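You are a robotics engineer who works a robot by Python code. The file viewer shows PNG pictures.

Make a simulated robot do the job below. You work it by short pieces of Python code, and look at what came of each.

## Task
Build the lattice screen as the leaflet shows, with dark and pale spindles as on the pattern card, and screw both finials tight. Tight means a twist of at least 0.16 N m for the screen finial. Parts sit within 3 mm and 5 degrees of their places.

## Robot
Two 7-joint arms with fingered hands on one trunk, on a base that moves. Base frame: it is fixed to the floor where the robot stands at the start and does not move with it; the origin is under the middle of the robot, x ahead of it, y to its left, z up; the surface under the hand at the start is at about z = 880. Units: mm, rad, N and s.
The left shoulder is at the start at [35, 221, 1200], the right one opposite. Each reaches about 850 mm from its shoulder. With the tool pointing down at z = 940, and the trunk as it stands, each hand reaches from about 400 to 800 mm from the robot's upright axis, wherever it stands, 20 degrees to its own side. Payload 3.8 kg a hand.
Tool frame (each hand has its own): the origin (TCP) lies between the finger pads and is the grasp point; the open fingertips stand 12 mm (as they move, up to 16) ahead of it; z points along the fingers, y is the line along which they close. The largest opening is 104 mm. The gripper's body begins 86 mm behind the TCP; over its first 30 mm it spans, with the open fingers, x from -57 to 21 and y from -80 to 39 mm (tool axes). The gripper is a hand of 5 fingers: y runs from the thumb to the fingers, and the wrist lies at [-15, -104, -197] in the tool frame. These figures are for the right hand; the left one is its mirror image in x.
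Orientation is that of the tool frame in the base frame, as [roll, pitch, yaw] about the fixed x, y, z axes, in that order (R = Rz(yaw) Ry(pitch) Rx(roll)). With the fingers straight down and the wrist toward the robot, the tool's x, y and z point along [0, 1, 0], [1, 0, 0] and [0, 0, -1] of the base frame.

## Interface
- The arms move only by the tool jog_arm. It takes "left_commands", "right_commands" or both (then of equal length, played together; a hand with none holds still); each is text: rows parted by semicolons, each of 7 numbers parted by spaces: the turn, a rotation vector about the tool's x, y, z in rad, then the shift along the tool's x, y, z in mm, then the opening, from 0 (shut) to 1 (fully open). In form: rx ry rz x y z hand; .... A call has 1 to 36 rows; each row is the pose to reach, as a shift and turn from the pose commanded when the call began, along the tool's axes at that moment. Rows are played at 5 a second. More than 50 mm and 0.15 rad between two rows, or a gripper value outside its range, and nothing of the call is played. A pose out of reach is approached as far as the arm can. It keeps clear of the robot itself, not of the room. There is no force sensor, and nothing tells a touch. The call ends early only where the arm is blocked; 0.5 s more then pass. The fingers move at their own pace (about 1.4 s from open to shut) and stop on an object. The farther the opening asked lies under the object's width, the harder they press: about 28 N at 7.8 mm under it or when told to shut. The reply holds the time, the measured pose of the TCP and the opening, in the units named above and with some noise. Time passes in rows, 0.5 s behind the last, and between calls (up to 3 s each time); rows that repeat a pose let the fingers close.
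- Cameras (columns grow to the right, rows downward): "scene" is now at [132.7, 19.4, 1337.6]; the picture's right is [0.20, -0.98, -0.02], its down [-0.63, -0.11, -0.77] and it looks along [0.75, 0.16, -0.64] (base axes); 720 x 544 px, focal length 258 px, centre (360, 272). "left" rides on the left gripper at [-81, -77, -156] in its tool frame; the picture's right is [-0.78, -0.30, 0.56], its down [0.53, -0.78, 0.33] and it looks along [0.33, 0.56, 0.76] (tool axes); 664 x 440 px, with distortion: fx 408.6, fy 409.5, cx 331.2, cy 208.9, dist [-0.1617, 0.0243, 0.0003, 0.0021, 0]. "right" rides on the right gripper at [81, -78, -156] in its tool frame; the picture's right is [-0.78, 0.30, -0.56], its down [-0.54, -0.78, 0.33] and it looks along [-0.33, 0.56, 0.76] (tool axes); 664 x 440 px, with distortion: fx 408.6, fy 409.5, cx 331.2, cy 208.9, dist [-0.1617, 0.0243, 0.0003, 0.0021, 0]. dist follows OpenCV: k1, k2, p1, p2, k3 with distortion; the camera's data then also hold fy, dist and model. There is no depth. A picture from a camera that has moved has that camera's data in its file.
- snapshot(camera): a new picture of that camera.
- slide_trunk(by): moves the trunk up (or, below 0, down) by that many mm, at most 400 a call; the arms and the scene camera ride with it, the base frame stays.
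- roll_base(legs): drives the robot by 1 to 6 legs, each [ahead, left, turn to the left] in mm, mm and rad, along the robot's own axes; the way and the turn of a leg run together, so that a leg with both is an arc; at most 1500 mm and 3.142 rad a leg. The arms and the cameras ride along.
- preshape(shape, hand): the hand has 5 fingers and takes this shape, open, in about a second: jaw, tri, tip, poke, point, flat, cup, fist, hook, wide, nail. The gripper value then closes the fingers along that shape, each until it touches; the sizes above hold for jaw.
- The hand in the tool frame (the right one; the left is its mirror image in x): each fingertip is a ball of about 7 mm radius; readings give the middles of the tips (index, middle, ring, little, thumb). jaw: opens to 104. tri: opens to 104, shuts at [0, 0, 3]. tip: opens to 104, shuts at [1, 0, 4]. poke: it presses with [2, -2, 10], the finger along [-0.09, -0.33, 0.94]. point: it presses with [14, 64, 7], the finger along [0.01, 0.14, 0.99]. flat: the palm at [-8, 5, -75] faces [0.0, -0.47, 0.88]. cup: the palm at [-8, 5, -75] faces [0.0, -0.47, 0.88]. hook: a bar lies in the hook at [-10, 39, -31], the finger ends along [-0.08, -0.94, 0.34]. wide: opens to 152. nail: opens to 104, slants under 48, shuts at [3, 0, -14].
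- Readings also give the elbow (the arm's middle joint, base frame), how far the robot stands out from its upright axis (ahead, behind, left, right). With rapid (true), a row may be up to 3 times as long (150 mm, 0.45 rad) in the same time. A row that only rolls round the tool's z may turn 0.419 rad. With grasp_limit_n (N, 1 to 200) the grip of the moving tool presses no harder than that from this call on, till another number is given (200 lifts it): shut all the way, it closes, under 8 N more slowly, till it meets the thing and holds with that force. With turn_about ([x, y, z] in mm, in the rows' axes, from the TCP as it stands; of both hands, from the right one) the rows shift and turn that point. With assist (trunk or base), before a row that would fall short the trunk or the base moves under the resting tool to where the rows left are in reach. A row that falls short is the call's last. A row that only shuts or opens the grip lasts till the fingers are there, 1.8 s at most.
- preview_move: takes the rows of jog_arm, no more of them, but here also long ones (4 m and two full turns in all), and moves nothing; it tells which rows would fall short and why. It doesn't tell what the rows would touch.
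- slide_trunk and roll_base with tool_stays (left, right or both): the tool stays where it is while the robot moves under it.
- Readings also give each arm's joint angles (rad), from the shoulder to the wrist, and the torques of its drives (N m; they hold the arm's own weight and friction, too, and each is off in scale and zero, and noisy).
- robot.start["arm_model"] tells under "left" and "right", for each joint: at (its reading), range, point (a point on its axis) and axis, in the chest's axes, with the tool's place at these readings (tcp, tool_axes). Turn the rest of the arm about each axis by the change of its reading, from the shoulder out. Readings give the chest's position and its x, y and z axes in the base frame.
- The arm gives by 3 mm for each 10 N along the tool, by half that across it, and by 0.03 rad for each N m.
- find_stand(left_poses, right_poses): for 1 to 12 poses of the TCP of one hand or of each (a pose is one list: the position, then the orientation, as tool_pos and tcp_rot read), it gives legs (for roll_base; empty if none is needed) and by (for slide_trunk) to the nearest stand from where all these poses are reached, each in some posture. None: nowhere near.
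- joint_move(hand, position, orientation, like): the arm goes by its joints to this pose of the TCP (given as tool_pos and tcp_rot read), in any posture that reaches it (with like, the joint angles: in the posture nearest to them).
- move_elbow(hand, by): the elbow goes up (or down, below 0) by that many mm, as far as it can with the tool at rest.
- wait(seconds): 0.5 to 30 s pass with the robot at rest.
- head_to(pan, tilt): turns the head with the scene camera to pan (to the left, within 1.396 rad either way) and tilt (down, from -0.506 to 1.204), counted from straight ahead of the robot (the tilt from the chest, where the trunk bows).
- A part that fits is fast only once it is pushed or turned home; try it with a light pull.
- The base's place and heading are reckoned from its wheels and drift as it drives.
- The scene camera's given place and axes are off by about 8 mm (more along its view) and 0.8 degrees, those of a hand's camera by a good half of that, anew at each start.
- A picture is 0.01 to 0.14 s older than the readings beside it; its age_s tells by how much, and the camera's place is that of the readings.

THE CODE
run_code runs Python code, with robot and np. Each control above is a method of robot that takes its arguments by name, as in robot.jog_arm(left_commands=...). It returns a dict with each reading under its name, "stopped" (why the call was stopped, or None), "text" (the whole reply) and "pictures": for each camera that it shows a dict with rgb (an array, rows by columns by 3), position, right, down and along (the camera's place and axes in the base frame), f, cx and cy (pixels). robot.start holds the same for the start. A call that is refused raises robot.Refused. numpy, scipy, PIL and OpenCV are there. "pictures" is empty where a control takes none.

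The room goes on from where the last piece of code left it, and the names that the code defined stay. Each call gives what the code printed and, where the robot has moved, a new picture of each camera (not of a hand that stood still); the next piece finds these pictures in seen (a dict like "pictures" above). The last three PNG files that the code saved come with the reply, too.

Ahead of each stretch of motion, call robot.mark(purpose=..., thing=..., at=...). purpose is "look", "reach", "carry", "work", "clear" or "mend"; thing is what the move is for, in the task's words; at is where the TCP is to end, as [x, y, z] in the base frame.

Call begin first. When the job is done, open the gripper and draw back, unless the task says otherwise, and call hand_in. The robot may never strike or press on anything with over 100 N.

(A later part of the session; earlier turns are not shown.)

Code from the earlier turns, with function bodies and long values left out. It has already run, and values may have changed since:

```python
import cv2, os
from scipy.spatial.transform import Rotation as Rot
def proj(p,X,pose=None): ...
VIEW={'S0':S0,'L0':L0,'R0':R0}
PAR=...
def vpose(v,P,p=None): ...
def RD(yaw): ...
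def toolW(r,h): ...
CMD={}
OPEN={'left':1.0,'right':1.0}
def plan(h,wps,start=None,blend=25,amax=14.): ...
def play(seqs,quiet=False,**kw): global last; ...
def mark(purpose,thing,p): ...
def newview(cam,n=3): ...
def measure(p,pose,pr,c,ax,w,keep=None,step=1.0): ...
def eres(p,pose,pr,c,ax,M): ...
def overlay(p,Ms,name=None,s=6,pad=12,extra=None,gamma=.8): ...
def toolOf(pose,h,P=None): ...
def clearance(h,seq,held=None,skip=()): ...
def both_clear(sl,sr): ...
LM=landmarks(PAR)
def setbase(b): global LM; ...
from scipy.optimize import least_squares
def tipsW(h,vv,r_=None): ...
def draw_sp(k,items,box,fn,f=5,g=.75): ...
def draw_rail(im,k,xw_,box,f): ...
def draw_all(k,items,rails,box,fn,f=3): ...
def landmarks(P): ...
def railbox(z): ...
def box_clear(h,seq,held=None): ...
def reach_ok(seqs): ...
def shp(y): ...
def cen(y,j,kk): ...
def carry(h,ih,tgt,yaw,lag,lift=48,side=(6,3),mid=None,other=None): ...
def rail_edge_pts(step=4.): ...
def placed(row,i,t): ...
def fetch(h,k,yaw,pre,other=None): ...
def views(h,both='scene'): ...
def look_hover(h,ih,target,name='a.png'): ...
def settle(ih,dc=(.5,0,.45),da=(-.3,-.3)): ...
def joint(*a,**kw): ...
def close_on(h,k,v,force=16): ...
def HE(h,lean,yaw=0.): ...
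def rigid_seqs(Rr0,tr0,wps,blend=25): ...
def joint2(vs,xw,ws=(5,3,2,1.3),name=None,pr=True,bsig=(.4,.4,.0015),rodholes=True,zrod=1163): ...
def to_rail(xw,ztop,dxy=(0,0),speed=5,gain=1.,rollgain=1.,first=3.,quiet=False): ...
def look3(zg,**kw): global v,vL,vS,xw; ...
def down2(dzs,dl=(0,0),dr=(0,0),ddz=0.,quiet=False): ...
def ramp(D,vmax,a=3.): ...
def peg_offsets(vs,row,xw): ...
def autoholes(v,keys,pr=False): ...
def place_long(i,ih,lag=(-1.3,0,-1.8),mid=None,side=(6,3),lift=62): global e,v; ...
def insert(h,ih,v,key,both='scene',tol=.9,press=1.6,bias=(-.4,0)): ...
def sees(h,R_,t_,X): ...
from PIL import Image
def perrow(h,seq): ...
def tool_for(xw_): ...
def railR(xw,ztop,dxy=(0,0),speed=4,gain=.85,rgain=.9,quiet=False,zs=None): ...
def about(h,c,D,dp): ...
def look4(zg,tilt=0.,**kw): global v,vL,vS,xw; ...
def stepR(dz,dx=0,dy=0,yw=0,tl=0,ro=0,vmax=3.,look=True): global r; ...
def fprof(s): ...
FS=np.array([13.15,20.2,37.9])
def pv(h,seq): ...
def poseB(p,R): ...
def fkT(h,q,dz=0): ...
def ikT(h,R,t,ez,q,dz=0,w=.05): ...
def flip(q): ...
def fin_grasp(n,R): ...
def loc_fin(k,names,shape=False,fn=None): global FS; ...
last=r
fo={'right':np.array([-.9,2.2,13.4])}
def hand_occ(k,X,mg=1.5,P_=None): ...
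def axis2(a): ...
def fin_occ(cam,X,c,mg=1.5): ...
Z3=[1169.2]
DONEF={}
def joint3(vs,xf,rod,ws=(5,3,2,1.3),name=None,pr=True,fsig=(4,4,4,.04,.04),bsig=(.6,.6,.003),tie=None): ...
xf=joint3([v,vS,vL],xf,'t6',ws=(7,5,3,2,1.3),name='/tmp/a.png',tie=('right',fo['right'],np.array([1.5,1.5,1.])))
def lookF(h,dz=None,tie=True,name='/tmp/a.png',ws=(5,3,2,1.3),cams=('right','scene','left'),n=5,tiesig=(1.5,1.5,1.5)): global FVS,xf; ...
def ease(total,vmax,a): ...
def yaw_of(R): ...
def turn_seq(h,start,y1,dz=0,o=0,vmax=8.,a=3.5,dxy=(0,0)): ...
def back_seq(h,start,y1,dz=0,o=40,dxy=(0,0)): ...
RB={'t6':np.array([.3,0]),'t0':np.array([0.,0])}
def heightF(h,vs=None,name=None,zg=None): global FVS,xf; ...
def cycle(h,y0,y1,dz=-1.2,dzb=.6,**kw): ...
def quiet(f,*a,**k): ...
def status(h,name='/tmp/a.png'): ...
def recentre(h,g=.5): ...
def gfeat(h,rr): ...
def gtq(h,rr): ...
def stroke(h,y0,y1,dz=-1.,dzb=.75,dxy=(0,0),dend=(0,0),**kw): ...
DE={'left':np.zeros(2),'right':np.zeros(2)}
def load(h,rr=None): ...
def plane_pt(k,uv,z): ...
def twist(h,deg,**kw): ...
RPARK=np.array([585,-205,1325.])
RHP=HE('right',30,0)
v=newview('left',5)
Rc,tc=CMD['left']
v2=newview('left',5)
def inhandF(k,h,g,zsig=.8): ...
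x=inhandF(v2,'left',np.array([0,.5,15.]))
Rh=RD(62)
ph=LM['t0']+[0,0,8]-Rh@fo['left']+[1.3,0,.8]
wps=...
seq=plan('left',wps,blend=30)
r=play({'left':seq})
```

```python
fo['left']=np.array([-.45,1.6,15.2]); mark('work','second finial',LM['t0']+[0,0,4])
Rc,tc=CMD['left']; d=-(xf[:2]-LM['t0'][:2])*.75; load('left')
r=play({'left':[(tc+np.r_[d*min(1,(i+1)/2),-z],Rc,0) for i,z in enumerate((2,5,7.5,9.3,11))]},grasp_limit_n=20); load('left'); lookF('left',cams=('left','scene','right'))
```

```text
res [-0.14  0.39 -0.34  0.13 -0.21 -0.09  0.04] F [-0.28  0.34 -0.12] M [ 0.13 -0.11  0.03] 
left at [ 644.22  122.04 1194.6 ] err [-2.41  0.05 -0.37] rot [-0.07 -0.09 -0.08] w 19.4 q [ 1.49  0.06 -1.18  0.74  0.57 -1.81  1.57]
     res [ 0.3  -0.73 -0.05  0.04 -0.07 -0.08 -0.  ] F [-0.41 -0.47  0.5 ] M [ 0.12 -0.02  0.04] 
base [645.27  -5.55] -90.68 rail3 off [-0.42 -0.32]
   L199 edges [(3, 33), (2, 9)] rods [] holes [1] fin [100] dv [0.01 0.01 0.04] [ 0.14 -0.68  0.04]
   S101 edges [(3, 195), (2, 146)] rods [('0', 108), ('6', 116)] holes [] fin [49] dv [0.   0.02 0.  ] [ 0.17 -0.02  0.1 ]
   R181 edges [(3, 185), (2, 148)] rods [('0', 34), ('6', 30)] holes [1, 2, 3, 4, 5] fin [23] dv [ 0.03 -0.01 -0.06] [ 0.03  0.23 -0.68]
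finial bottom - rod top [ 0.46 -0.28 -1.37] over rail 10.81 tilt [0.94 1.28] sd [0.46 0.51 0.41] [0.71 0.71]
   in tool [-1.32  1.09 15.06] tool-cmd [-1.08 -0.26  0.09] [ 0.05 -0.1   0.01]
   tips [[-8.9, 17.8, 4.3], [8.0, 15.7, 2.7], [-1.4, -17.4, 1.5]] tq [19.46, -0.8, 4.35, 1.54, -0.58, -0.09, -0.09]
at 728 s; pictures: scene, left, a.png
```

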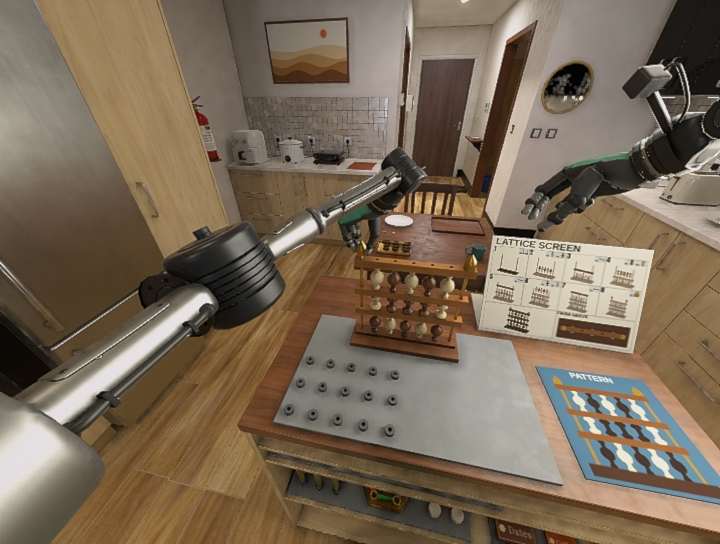

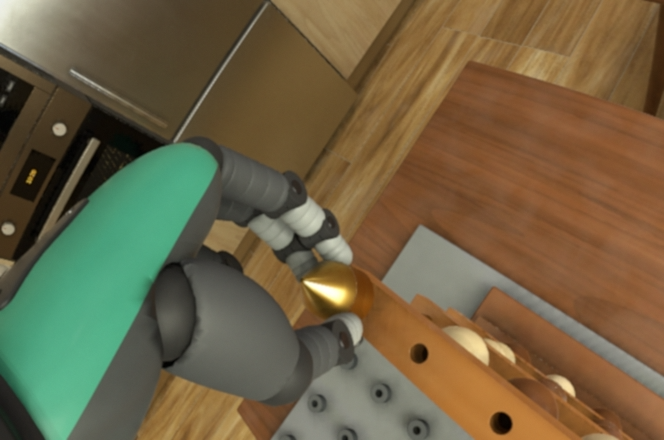

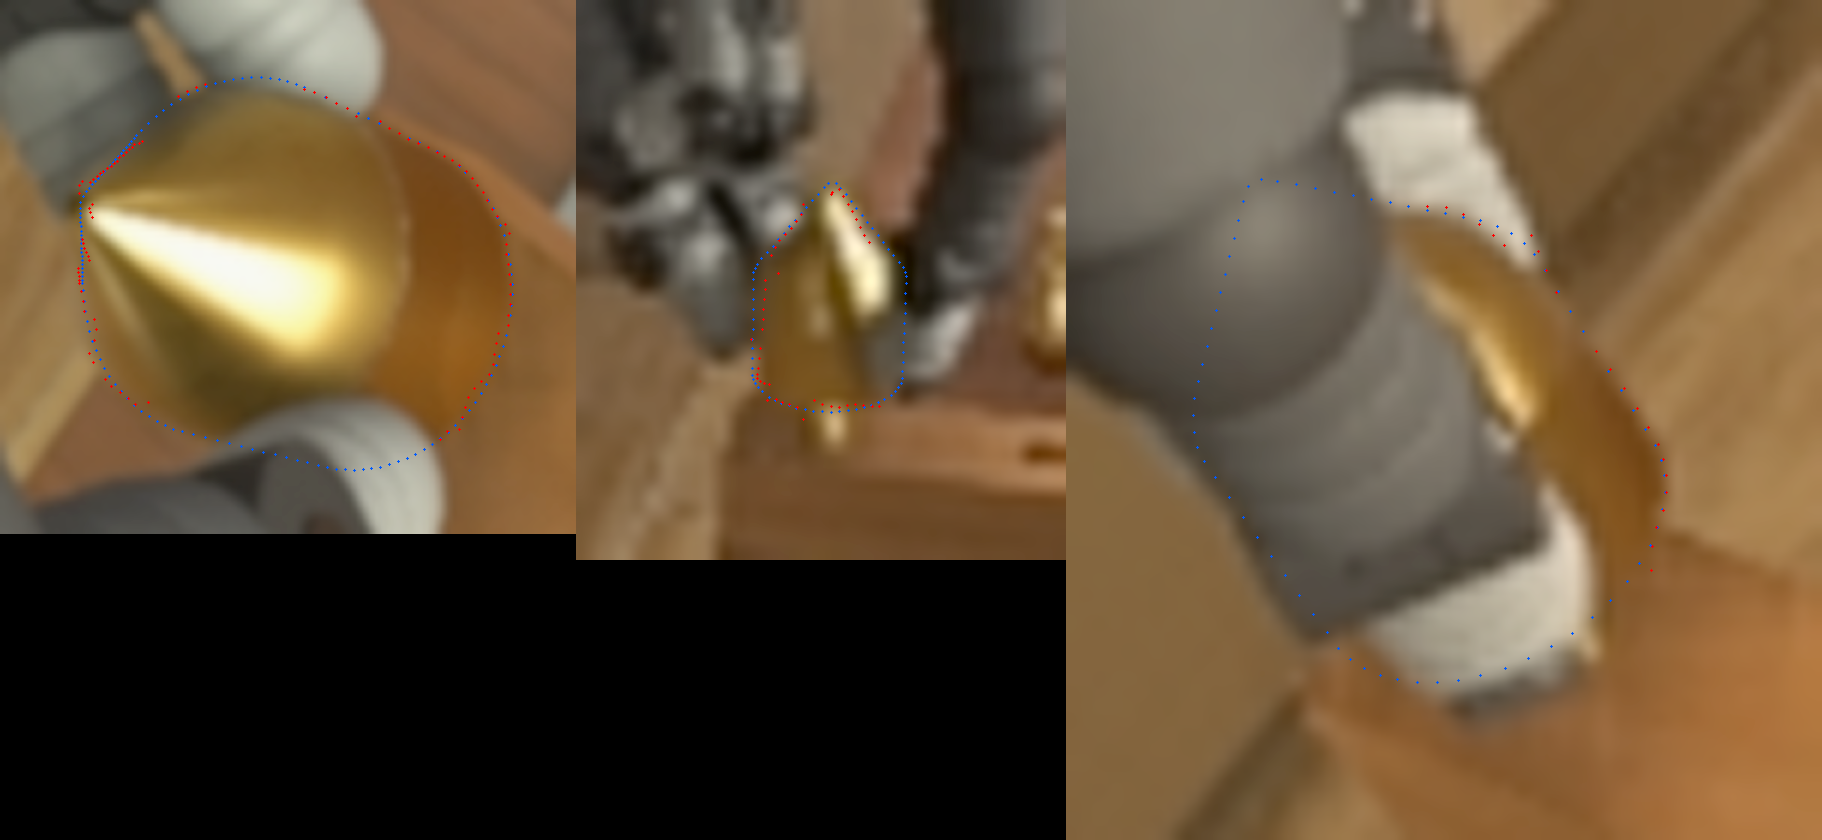

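```python
Rc,tc=CMD['left']; d=np.array([-.3,.2])
r=play({'left':[(tc+np.r_[d*min(1,(i+1)/2),-z],Rc,0) for i,z in enumerate((1.5,3.2,4.8,6.1,7.2))]}); load('left'); lookF('left',cams=('left','scene','right'))
```

```text
left at [ 644.75  121.19 1189.1 ] err [-1.58 -0.99  1.33] rot [-0.03 -0.25 -0.02] w 19.9 q [ 1.48  0.07 -1.18  0.75  0.56 -1.81  1.58]
     res [-1.57 -0.67 -0.53 -0.57  0.48 -0.49 -0.16] F [-2.18 -0.05 -2.31] M [ 0.05  0.07 -0.01] 
base [645.23  -5.18] -90.72 rail3 off [-0.38 -0.29]
   L200 edges [(3, 31), (2, 10)] rods [] holes [1] fin [102] dv [-0.02  0.01 -0.01] [ 0.51 -0.17 -0.67]
   S102 edges [(3, 193), (2, 142)] rods [('0', 109), ('6', 115)] holes [] fin [41] dv [0.01 0.01 0.01] [ 0.08 -0.05  0.21]
   R182 edges [(3, 184), (2, 148)] rods [('0', 37), ('6', 37)] holes [1, 2, 3, 4, 5] fin [22] dv [ 0.01 -0.02 -0.02] [-0.15  0.22 -0.69]
finial bottom - rod top [ 0.07  0.57 -7.52] over rail 4.66 tilt [1.47 0.51] sd [0.45 0.51 0.43] [0.57 0.59]
   in tool [-0.9   1.44 14.68] tool-cmd [-0.95  0.23  0.77] [ 0.14 -0.18 -0.08]
   tips [[-8.2, 16.6, 3.0], [9.2, 16.2, 3.6], [0.0, -17.3, 1.7]] tq [17.58, -0.78, 3.93, 0.95, -0.03, -0.51, -0.25]
at 729 s; pictures: scene, left, a.png
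```

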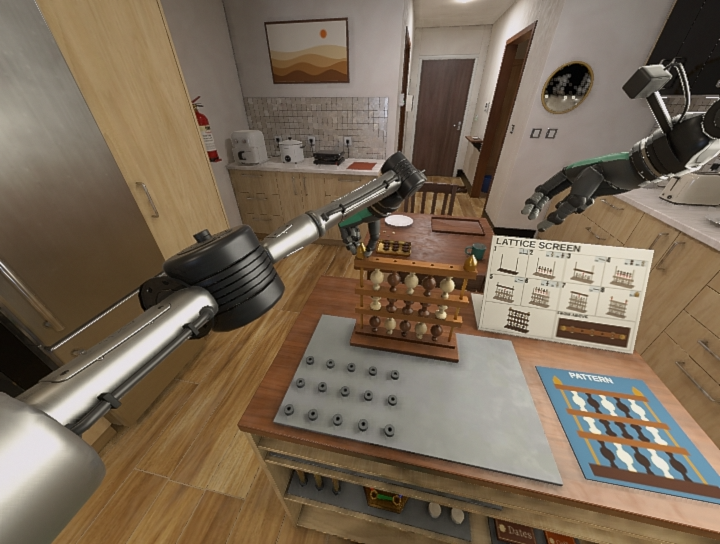

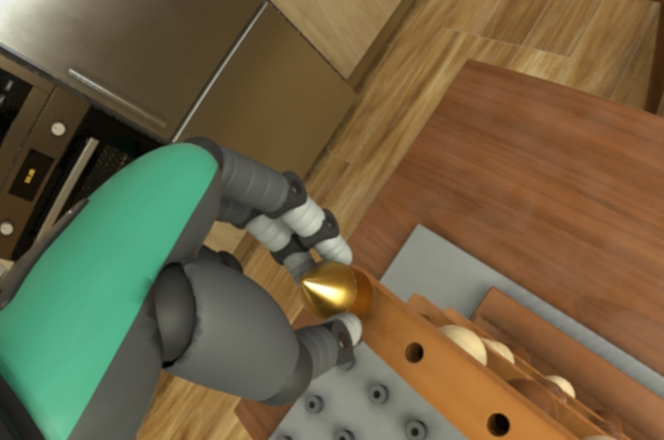

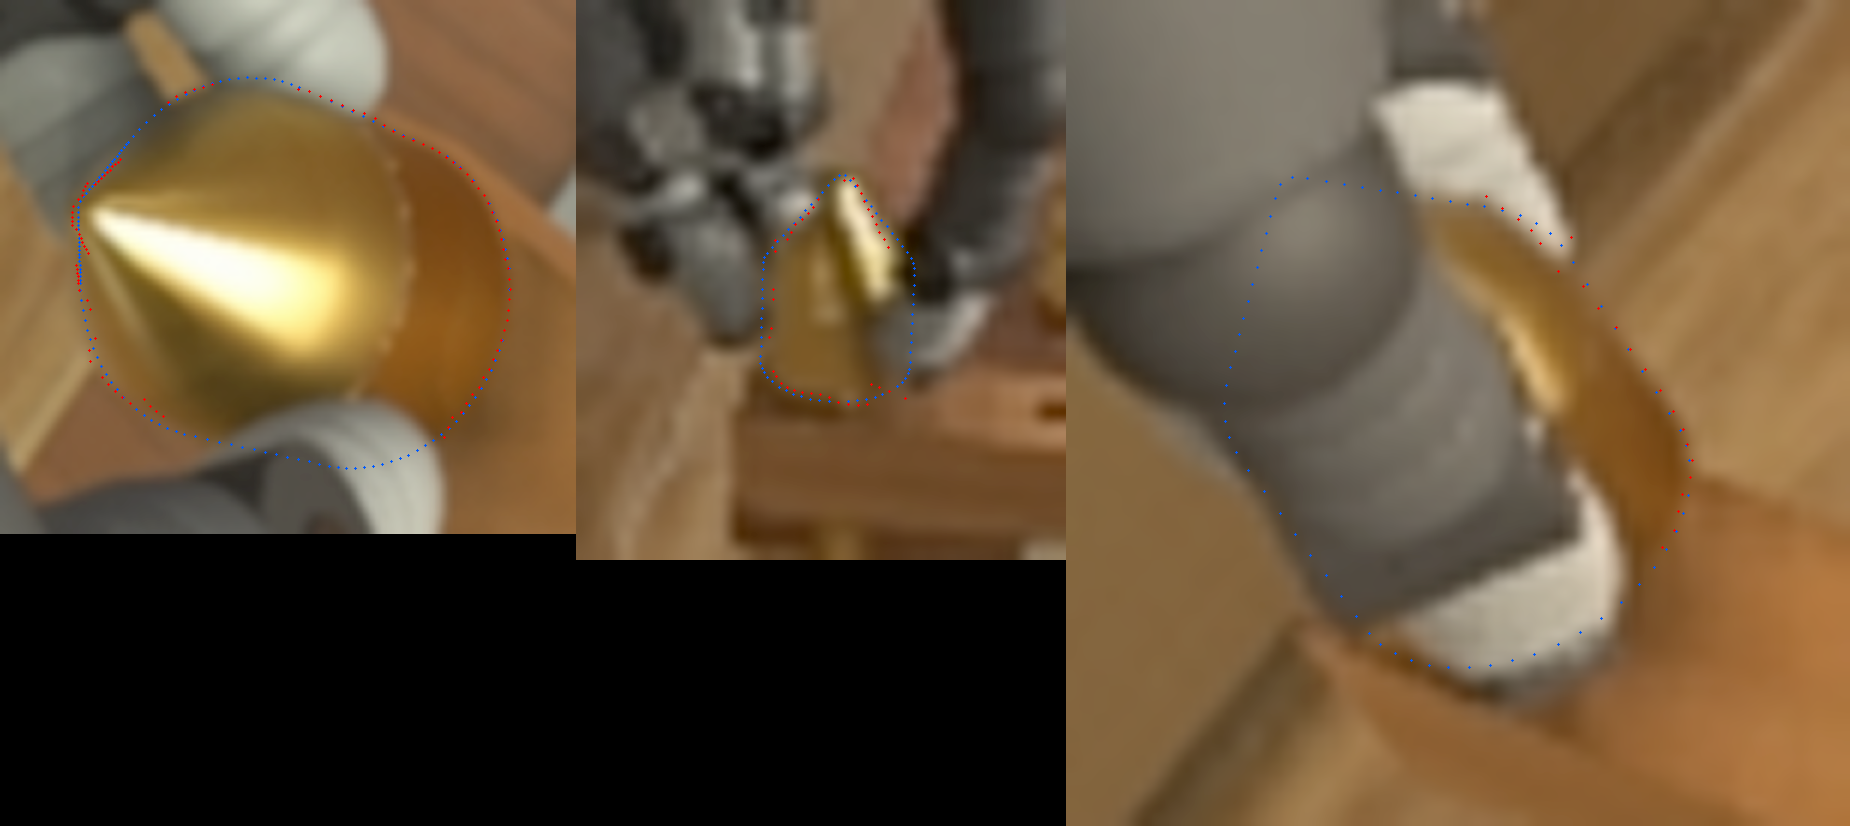

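```python
fo['left']=np.array([-.5,1.5,15.]); RB['t0']=np.array([.1,.2])
print('start',quiet(heightF,'left',FVS,zg=1174.)[0])
seq=turn_seq('left',CMD['left'],-62,dz=-.5,dxy=(.6,-.5)); print(len(seq)); assert reach_ok({'left':seq})
r=play({'left':seq},quiet=True); TURN=[124]; hh=status('left'); load('left')
```

```text
start 3.70570874994155
18
h 2.50 in tool [-0.2  0.9 16.4] base [645.4  -5. ] -90.73 err [-0.8 -0.   1.1] yaw err 0.33 w 19.9 tq [17.51, 0.21, 4.27, 2.06, 0.69, -0.8, -0.04] tips x [-8.2, 9.2, 0.7]
     res [-2.04 -0.21 -1.15 -0.72 -0.01 -1.46  0.05] F [-5.51  1.3  -2.21] M [ 0.04  0.05 -0.06]
at 733 s; pictures: scene, left, a.png
```

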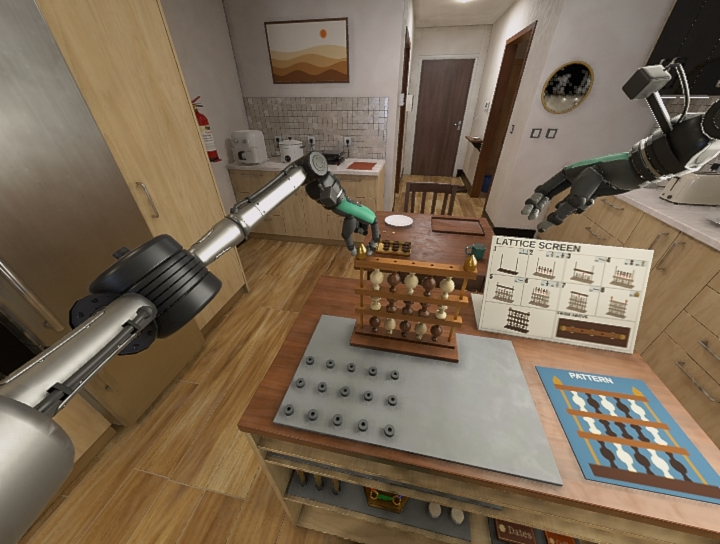

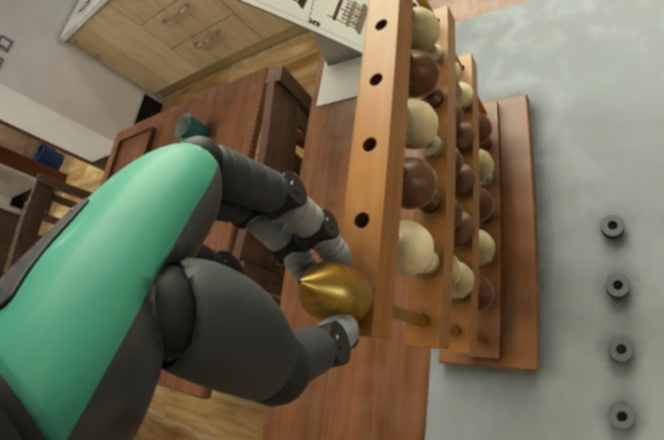

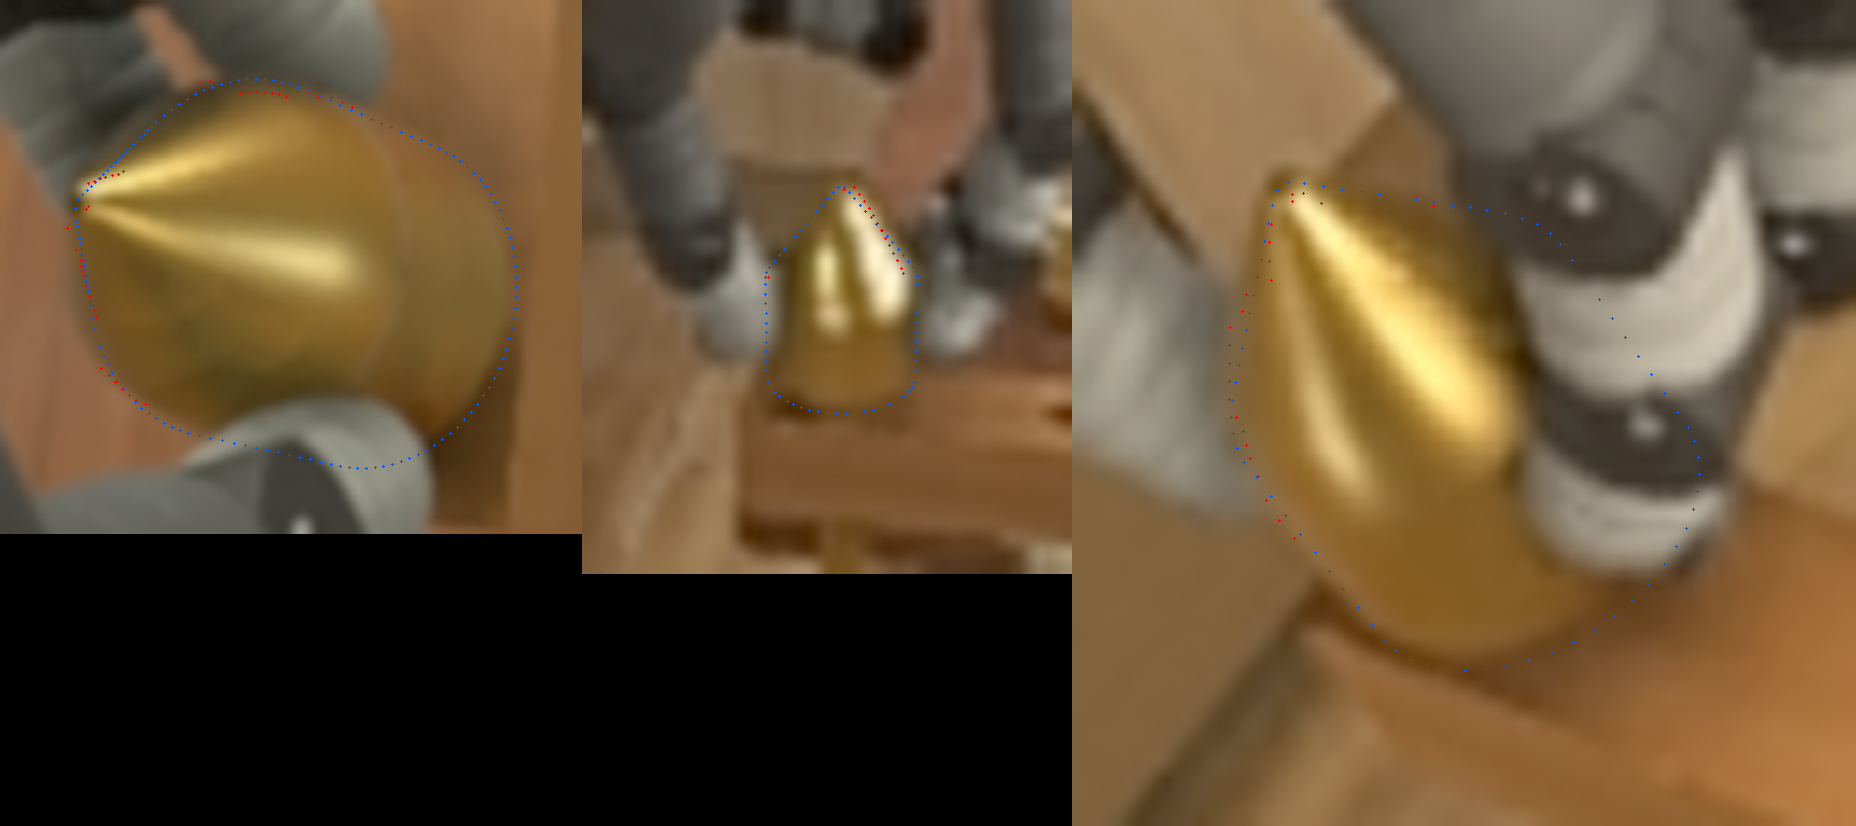

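```python
Rc,tc=CMD['left']; r=play({'left':[(tc,Rc,30/104),(tc,Rc,38/104)]}); load('left')
xf[2]=1173.3; hh=heightF('left',name='/tmp/a.png')
xf_=joint3(FVS,xf,'t0',ws=(3,2,1.3),fsig=(4,4,4,.003,.003),name='/tmp/b.png')
```

```text
left at [ 646.91  124.01 1186.3 ] err [-0.91 -0.33 -0.97] rot [-0.13 -0.2  -0.41] w 37.1 q [ 1.39  0.34 -0.93  0.75  1.48 -1.35 -0.79]
     res [ 0.45 -0.63 -0.35  0.32 -0.04 -0.15 -0.03] F [-0.63 -0.62  0.26] M [ 0.21 -0.01 -0.  ] 
finial bottom - rod top [ 0.1   0.19 -9.65] over rail 2.53 tilt [0.03 0.  ] sd [0.43 0.41 0.3 ] [0.11 0.11]
   in tool [ 1.01  1.54 14.25] tool-cmd [-2.29 -0.48 -1.3 ] [-0.16 -0.26 -0.33]
   base [645.6  -5.2] -90.68
base [645.66  -5.22] -90.68 rail3 off [-0.38 -0.46]
   L202 edges [(3, 125), (2, 144)] rods [('0', 29), ('6', 32)] holes [2, 3, 4] fin [107] dv [-0.    0.04  0.04] [ 0.08 -0.01 -0.77]
   S104 edges [(3, 196), (2, 142)] rods [('0', 106), ('6', 116)] holes [] fin [47] dv [0.02 0.01 0.01] [ 0.25 -0.12  0.57]
   R184 edges [(3, 182), (2, 146)] rods [('0', 35), ('6', 30)] holes [1, 2, 3, 4, 5] fin [41] dv [ 0.03 -0.01 -0.04] [ 0.02 -0.11 -0.57]
finial bottom - rod top [ 0.74 -0.13 -8.92] over rail 3.25 tilt [ 0.02 -0.01] sd [0.47 0.42 0.36] [0.17 0.17]
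   in tool [ 1.47  2.06 13.57] tool-cmd [-2.23 -0.6  -1.25] [-0.14 -0.26 -0.32]
at 735 s; pictures: scene, left, a.png, b.png
```

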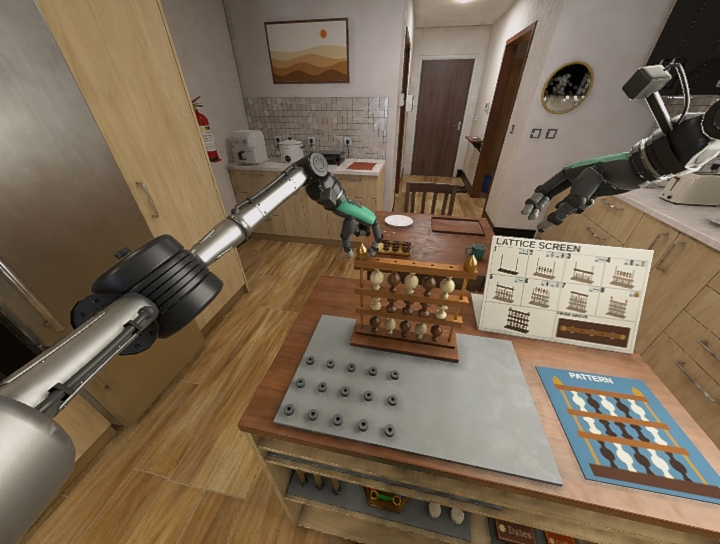

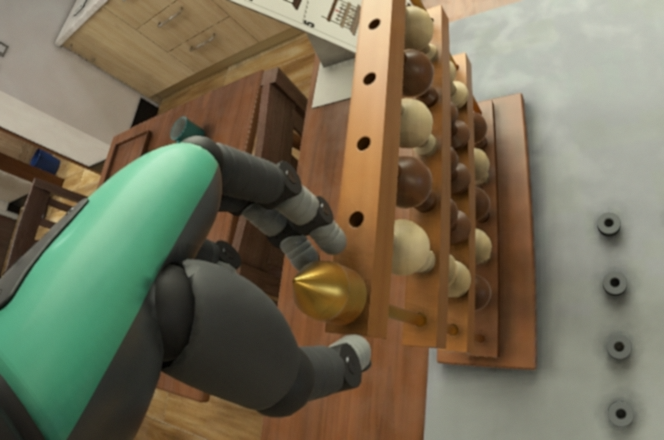

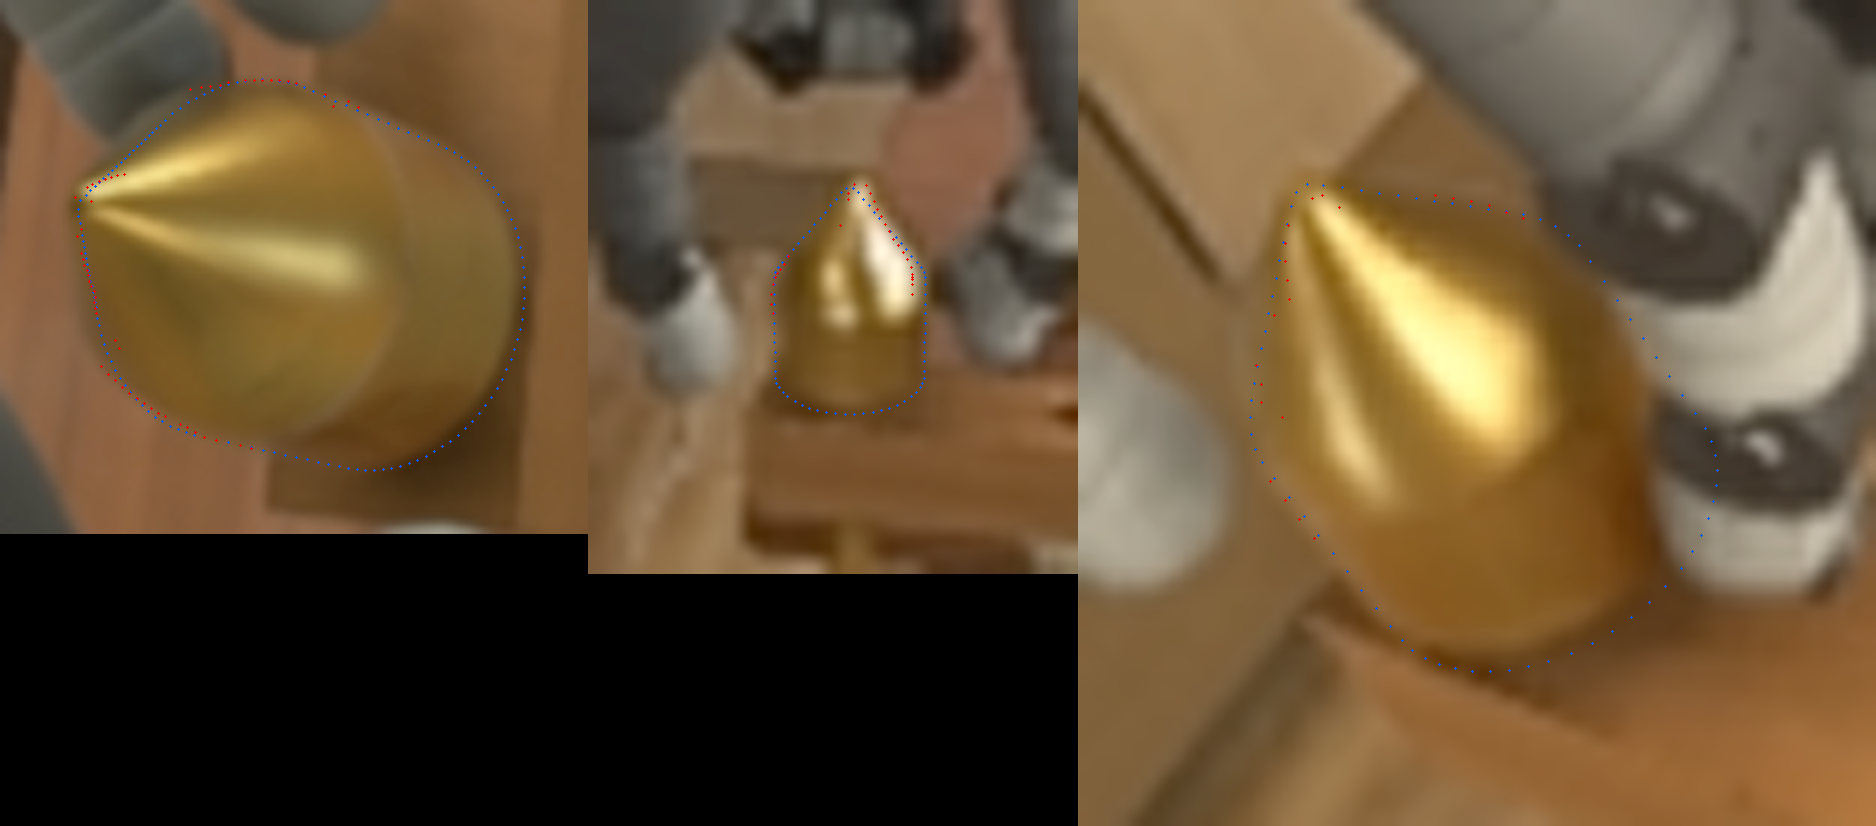

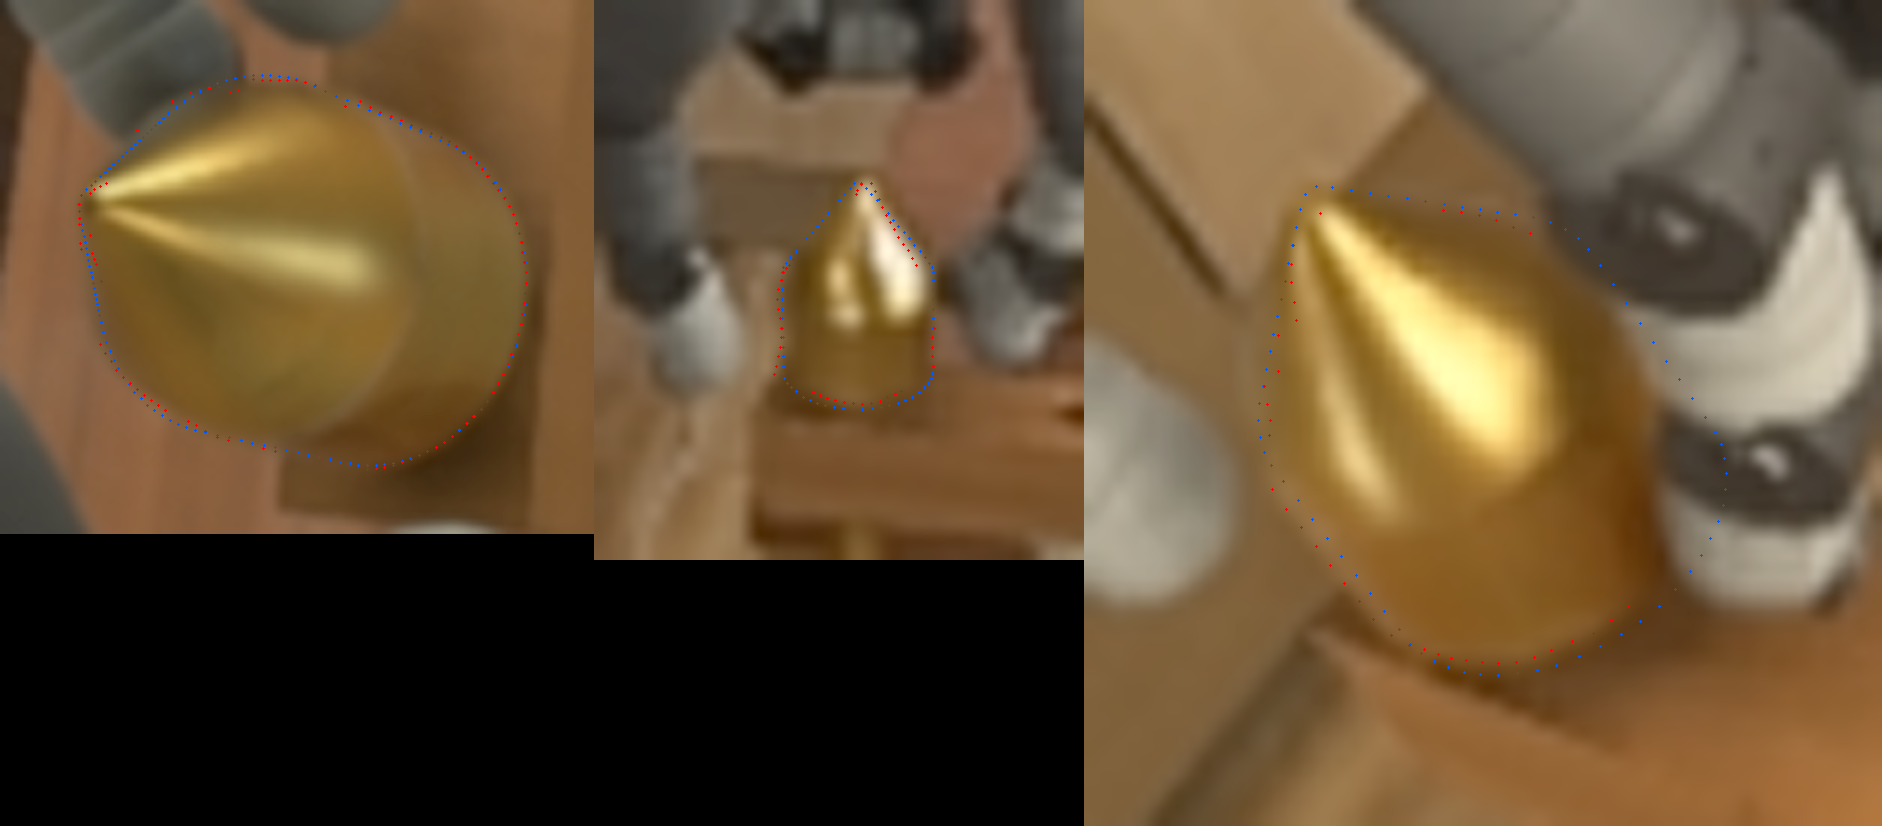

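```python
def stroke(h,y0,y1,dz=-1.,dzb=.75,dxy=(0,0),dend=(0,0),**kw):
    if abs(yaw_of(CMD[h][0])-y0)>1:
        s=back_seq(h,CMD[h],y0,dz=dzb,dxy=np.array(dxy)-DE[h])
        if OPEN[h]>0: s=s[1:]
    else: s=[]
    R0,t0=(s[-1][1],s[-1][0]) if s else CMD[h]; DE[h]=np.array(dend,float)
    s=s+[(t0,R0,0)]+turn_seq(h,(R0,t0),y1,dz=dz,dxy=dend,vmax=8.4,a=4.)
    if len(s)>36:
        i=[j for j,q in enumerate(s) if q[2]==0][0]; play({h:s[:i]},quiet=True,**kw); s=s[i:]
    r=play({h:s},quiet=True,**kw); TURN.append(y0-y1); return r
for i in range(2):
    r=stroke('left',62,-62,dz=-.6,dzb=.5,dend=(1.4,.8)); hh=status('left'); res=load('left')
    if last['left_grip_width']<14 or abs(res[6])>.15: break
```

```text
h 1.73 in tool [-1.1 -0.2 14.8] base [645.8  -5.2] -90.65 err [-1.5 -1.3 -0.3] yaw err -0.13 w 15.9 tq [20.54, 1.32, 5.17, 2.62, 0.58, -0.25, -0.1] tips x [-9.3, 8.2, 0.6]
     res [ 0.95  0.91 -0.17 -0.19 -0.12 -0.9  -0.01] F [-3.92  2.43  1.86] M [ 0.13  0.01 -0.04] 
h 0.68 in tool [-1.6 -0.1 16.3] base [645.6  -5.3] -90.64 err [-1.2 -0.9  0.1] yaw err -0.19 w 18.1 tq [19.04, 0.59, 4.82, 2.23, 0.62, -0.48, -0.16] tips x [-9.3, 8.2, -1.0]
     res [-0.54  0.18 -0.58 -0.5  -0.08 -1.13 -0.07] F [-4.37  1.89 -0.25] M [ 0.08  0.01 -0.14]
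at 753 s; pictures: scene, left, a.png
```

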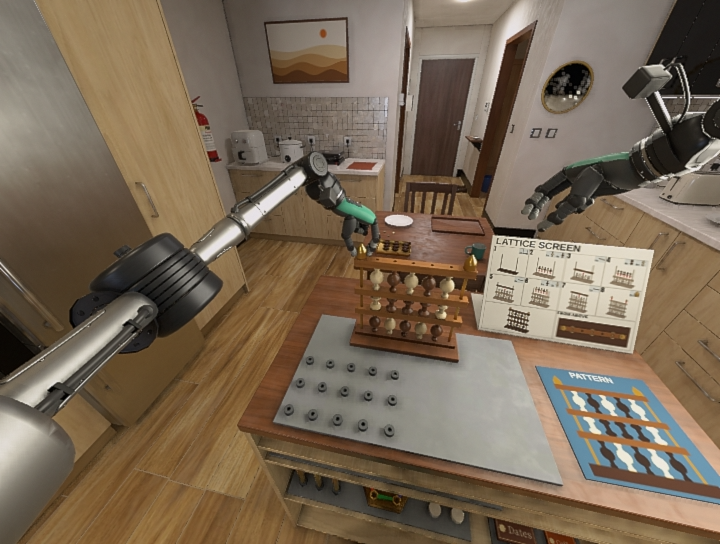

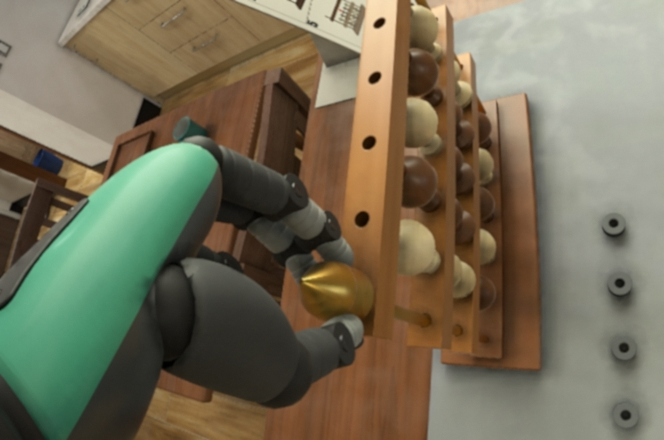

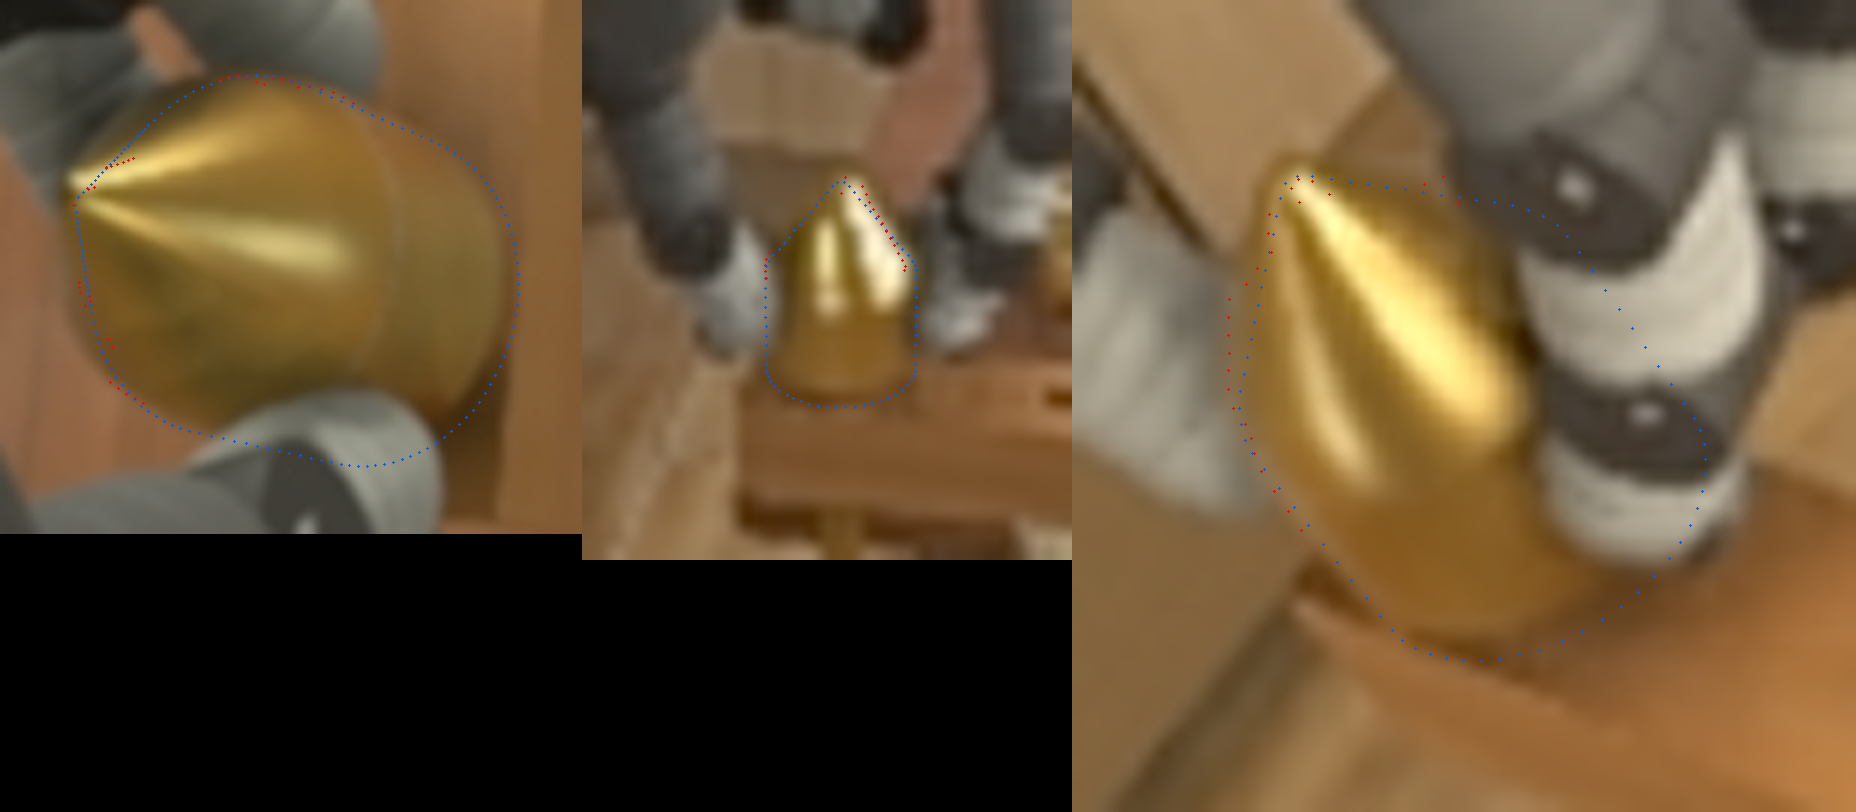

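```python
from scipy.ndimage import map_coordinates,gaussian_filter
def ring_z(k,rod,b=None,plot=False):
    p=VIEW[k]; P_=vpose(k,PAR); L=landmarks({**PAR,'b':b}) if b is not None else LM; c=L[rod][:2]; d=P_[1][:2]-c; a0=np.arctan2(d[1],d[0])
    im=gaussian_filter(p['rgb'].astype(float)@np.array([.2,.3,.5]),.5); th=a0+np.radians(np.linspace(-60,60,61)); zs=np.arange(-3,9,.05); sc=[]
    ring=lambda z:np.c_[c[0]+13.2*np.cos(th),c[1]+13.2*np.sin(th),np.full(len(th),Z3[0]+z+19.9)]
    keep=~hand_occ(k,ring(2),1.5,P_)
    for z in zs:
        I=[map_coordinates(im,proj(p,ring(z+e),P_)[:,::-1].T,order=3) for e in(-1.3,0,1.3)]; e=(2*I[1]-I[0]-I[2])[keep]; sc.append(np.mean(np.clip(e,-12,12)))
    sc=np.array(sc); return round(float(zs[sc.argmax()]),2),round(float(sc.max()),1),int(keep.sum()),round(np.degrees(a0))
def refit(vs,h,zg):
    quiet(heightF,h,vs,zg=zg); quiet(heightF,h,vs,zg=zg); return ring_z(vs[0],'t6' if h=='right' else 't0')
bnow=PAR['b'].copy(); Dsave=dict(DONEF); FVSnow=list(FVS)
def trip(kk):
    ck=VIEW[kk]['read']['clock']; o='L' if kk[0]=='R' else 'R'
    return [kk]+[[k for k in VIEW if k[0]==c and 'read' in VIEW[k] and VIEW[k]['read'].get('clock')==ck][-1] for c in('S',o)]
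print([(k,VIEW[k]['read']['clock'],round(yaw_of(VIEW[k]['cmd']['right'][0]))) for k in VIEW if k[0]=='R' and 'read' in VIEW[k] and 576<VIEW[k]['read'].get('clock',0)<713])
print([(k,VIEW[k]['read']['clock'],round(yaw_of(VIEW[k]['cmd']['left'][0]))) for k in VIEW if k[0]=='L' and 'read' in VIEW[k] and 727<VIEW[k]['read'].get('clock',0)])
```

```text
[('R152', 576.4, 24), ('R153', 577.3, 24), ('R154', 580.6, -66), ('R155', 584.5, 24), ('R156', 591.8, 24), ('R157', 599.1, 24), ('R158', 606.8, 24), ('R159', 611.0, -70), ('R160', 619.5, -70), ('R161', 627.3, -70), ('R162', 635.3, -70), ('R163', 643.2, -70), ('R164', 651.4, -70), ('R165', 659.3, -70), ('R166', 666.8, -70), ('R167', 674.7, -70), ('R168', 682.8, -70), ('R169', 690.9, -70), ('R170', 699.2, -70), ('R171', 699.2, -70), ('R172', 701.9, -70), ('R173', 704.8, 12), ('R174', 706.7, 12), ('R175', 707.9, 4), ('R176', 709.3, -8), ('R177', 710.7, -20), ('R178', 711.8, -27)]
[('L199', 728.2, 62), ('L200', 729.3, 62), ('L201', 733.2, -62), ('L202', 734.9, -62), ('L203', 743.3, -62), ('L204', 752.8, -62)]
at 753 s; pictures: none, as the robot has not moved
```

```python
DONEF.clear()
for k,b,zg in (('R153',(646.6,-3.9,-90.36),4.9),('R154',(646.8,-4,-90.3),4.8),('R155',(646.7,-3.9,-90.33),4.7),('R158',(646.3,-4.2,-90.4),4.2),('R162',(645.9,-4.4,-90.39),3),('R167',(645.1,-4.6,-90.53),1.8),('R169',(645.1,-4.7,-90.58),1.),('R172',(645.2,-5.1,-90.68),.5),('R173',(645.3,-5.5,-90.65),.4)):
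    setbase(np.array([b[0],b[1],np.radians(b[2])])); print(k,refit(trip(k),'right',1169.2+zg))
DONEF.update(Dsave)
for k,zg in (('L200',4.5),('L201',3.5),('L202',3.5),('L203',3.),('L204',2.5)):
    setbase(bnow.copy()); print(k,refit(trip(k),'left',1169.2+zg),PAR['b'][:2])
```

```text
R153 (1.5, 5.6, 49, 160)
R154 (0.35, 5.1, 50, 69)
R155 (1.15, 6.4, 61, 160)
R158 (0.1, 7.7, 54, 159)
R162 (-1.6, 7.9, 48, 64)
R167 (-2.85, 6.6, 51, 65)
R169 (-0.7, 1.2, 48, 64)
R172 (4.9, 1.6, 61, 65)
R173 (-3.0, 6.4, 61, 148)
L200 (0.8, 7.6, 52, -71) [645.31  -5.04]
L201 (0.15, 4.4, 51, 166) [645.59  -5.07]
L202 (0.1, 5.5, 61, 166) [645.73  -5.36]
L203 (-0.3, 4.7, 50, 166) [645.88  -5.37]
L204 (-0.7, 5.1, 51, 165) [645.52  -5.49]
at 753 s; pictures: none, as the robot has not moved
```

```python
def ring_z(k,rod,b=None,h1=15.6):
    p=VIEW[k]; P_=vpose(k,PAR); c=LM[rod][:2]; d=P_[1][:2]-c; a0=np.arctan2(d[1],d[0])
    im=gaussian_filter(p['rgb'].astype(float)@np.array([.2,.3,.5]),.5); th=a0+np.radians(np.linspace(-60,60,61)); zs=np.arange(-3,8,.05); sc=[]
    ring=lambda z:np.c_[c[0]+13.2*np.cos(th),c[1]+13.2*np.sin(th),np.full(len(th),Z3[0]+z+h1)]
    keep=~hand_occ(k,ring(2),1.5,P_)
    for z in zs:
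        I=[map_coordinates(im,proj(p,ring(z+e),P_)[:,::-1].T,order=3) for e in(-1.3,0,1.3)]; e=(2*I[1]-I[0]-I[2])[keep]; sc.append(np.mean(np.clip(e,-12,12)))
    sc=np.array(sc); return round(float(zs[sc.argmax()]),2),round(float(sc.max()),1),int(keep.sum()),round(np.degrees(a0))
DONEF.clear()
for k,b,zg in (('R155',(646.7,-3.9,-90.33),4.7),('R154',(646.8,-4,-90.3),4.8),('R167',(645.1,-4.6,-90.53),1.8),('R168',(645.1,-4.6,-90.53),1.5),('R169',(645.1,-4.7,-90.58),1.),('R172',(645.2,-5.1,-90.68),.5),('R173',(645.3,-5.5,-90.65),.4)):
    setbase(np.array([b[0],b[1],np.radians(b[2])])); print(k,refit(trip(k),'right',1169.2+zg))
DONEF.update(Dsave)
for k,zg in (('L200',4.5),('L202',3.5),('L204',2.5)):
    setbase(bnow.copy()); print(k,refit(trip(k),'left',1169.2+zg),PAR['b'][:2])
```

```text
R155 (5.5, 6.0, 61, 160)
R154 (4.65, 5.6, 48, 69)
R167 (1.5, 6.7, 49, 65)
R168 (1.3, 5.3, 45, 65)
R169 (-0.0, 6.7, 45, 64)
R172 (-0.0, 6.6, 61, 65)
R173 (0.85, 8.8, 61, 148)
L200 (5.1, 8.3, 48, -71) [645.31  -5.04]
L202 (4.4, 5.5, 61, 166) [645.71  -5.4 ]
L204 (3.6, 5.4, 48, 166) [645.54  -5.46]
at 753 s; pictures: none, as the robot has not moved
```

```python
def status2(h):
    global xf
    zg=1169.2+max(0,5-1.25*sum(TURN)/360-.3); quiet(heightF,h,None,zg=zg); rz=ring_z(FVS[0],'t0'); R,t=toolW(last,h); R_,t_=toolOf(vpose(FVS[0],PAR),h)
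    print('turned',sum(TURN),'ring',rz,'base',PAR['b'][:2].round(1),np.degrees(PAR['b'][2]).round(2),'rod in tool',(R_.T@(np.r_[LM['t0'][:2],1169.2]-t_)).round(1),'err',(t-CMD[h][1]).round(1),'yaw err %.2f'%(yaw_of(R)-yaw_of(CMD[h][0])),'w',last[h+'_grip_width'],np.array(last[h+'_fingertips'])[[0,1,4],:2].tolist()); return load(h)
for i in range(3):
    r=stroke('left',62,-62,dz=-.6,dzb=.45,dend=(2.2,.1)); res=status2('left')
    if last['left_grip_width']<14 or abs(res[6])>.15: break
```

```text
turned 496 ring (3.3, 4.8, 50, 165) base [645.7  -5.1] -90.64 rod in tool [-2.2  0.5 16.9] err [-0.3  0.3  0.6] yaw err -0.18 w 19.9 [[-9.0, 18.0], [9.1, 15.6], [-0.5, -17.1]]
     res [ 0.11 -0.9  -0.71  0.48 -0.01 -0.24  0.08] F [-1.12 -1.31 -0.28] M [0.28 0.01 0.11] 
turned 620 ring (2.8, 5.0, 53, 165) base [645.5  -4.8] -90.61 rod in tool [-1.5  1.1 16.5] err [-1.6  0.4 -0.3] yaw err -0.18 w 18.0 [[-9.0, 18.0], [8.4, 15.4], [-1.1, -16.7]]
     res [ 0.51 -1.03 -0.18  0.04 -0.01 -0.12 -0.03] F [-0.27 -0.65  0.22] M [ 0.17  0.03 -0.03] 
turned 744 ring (2.4, 3.7, 50, 166) base [645.5  -4.7] -90.61 rod in tool [-1.   0.6 16.1] err [-2.9 -0.5 -0.4] yaw err -0.07 w 17.6 [[-9.4, 17.4], [9.0, 15.4], [0.4, -16.5]]
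     res [ 0.74 -0.03 -0.18  0.48  0.01  0.03  0.04] F [-0.27 -0.48  0.81] M [ 0.15 -0.02  0.08]
at 780 s; pictures: scene
```

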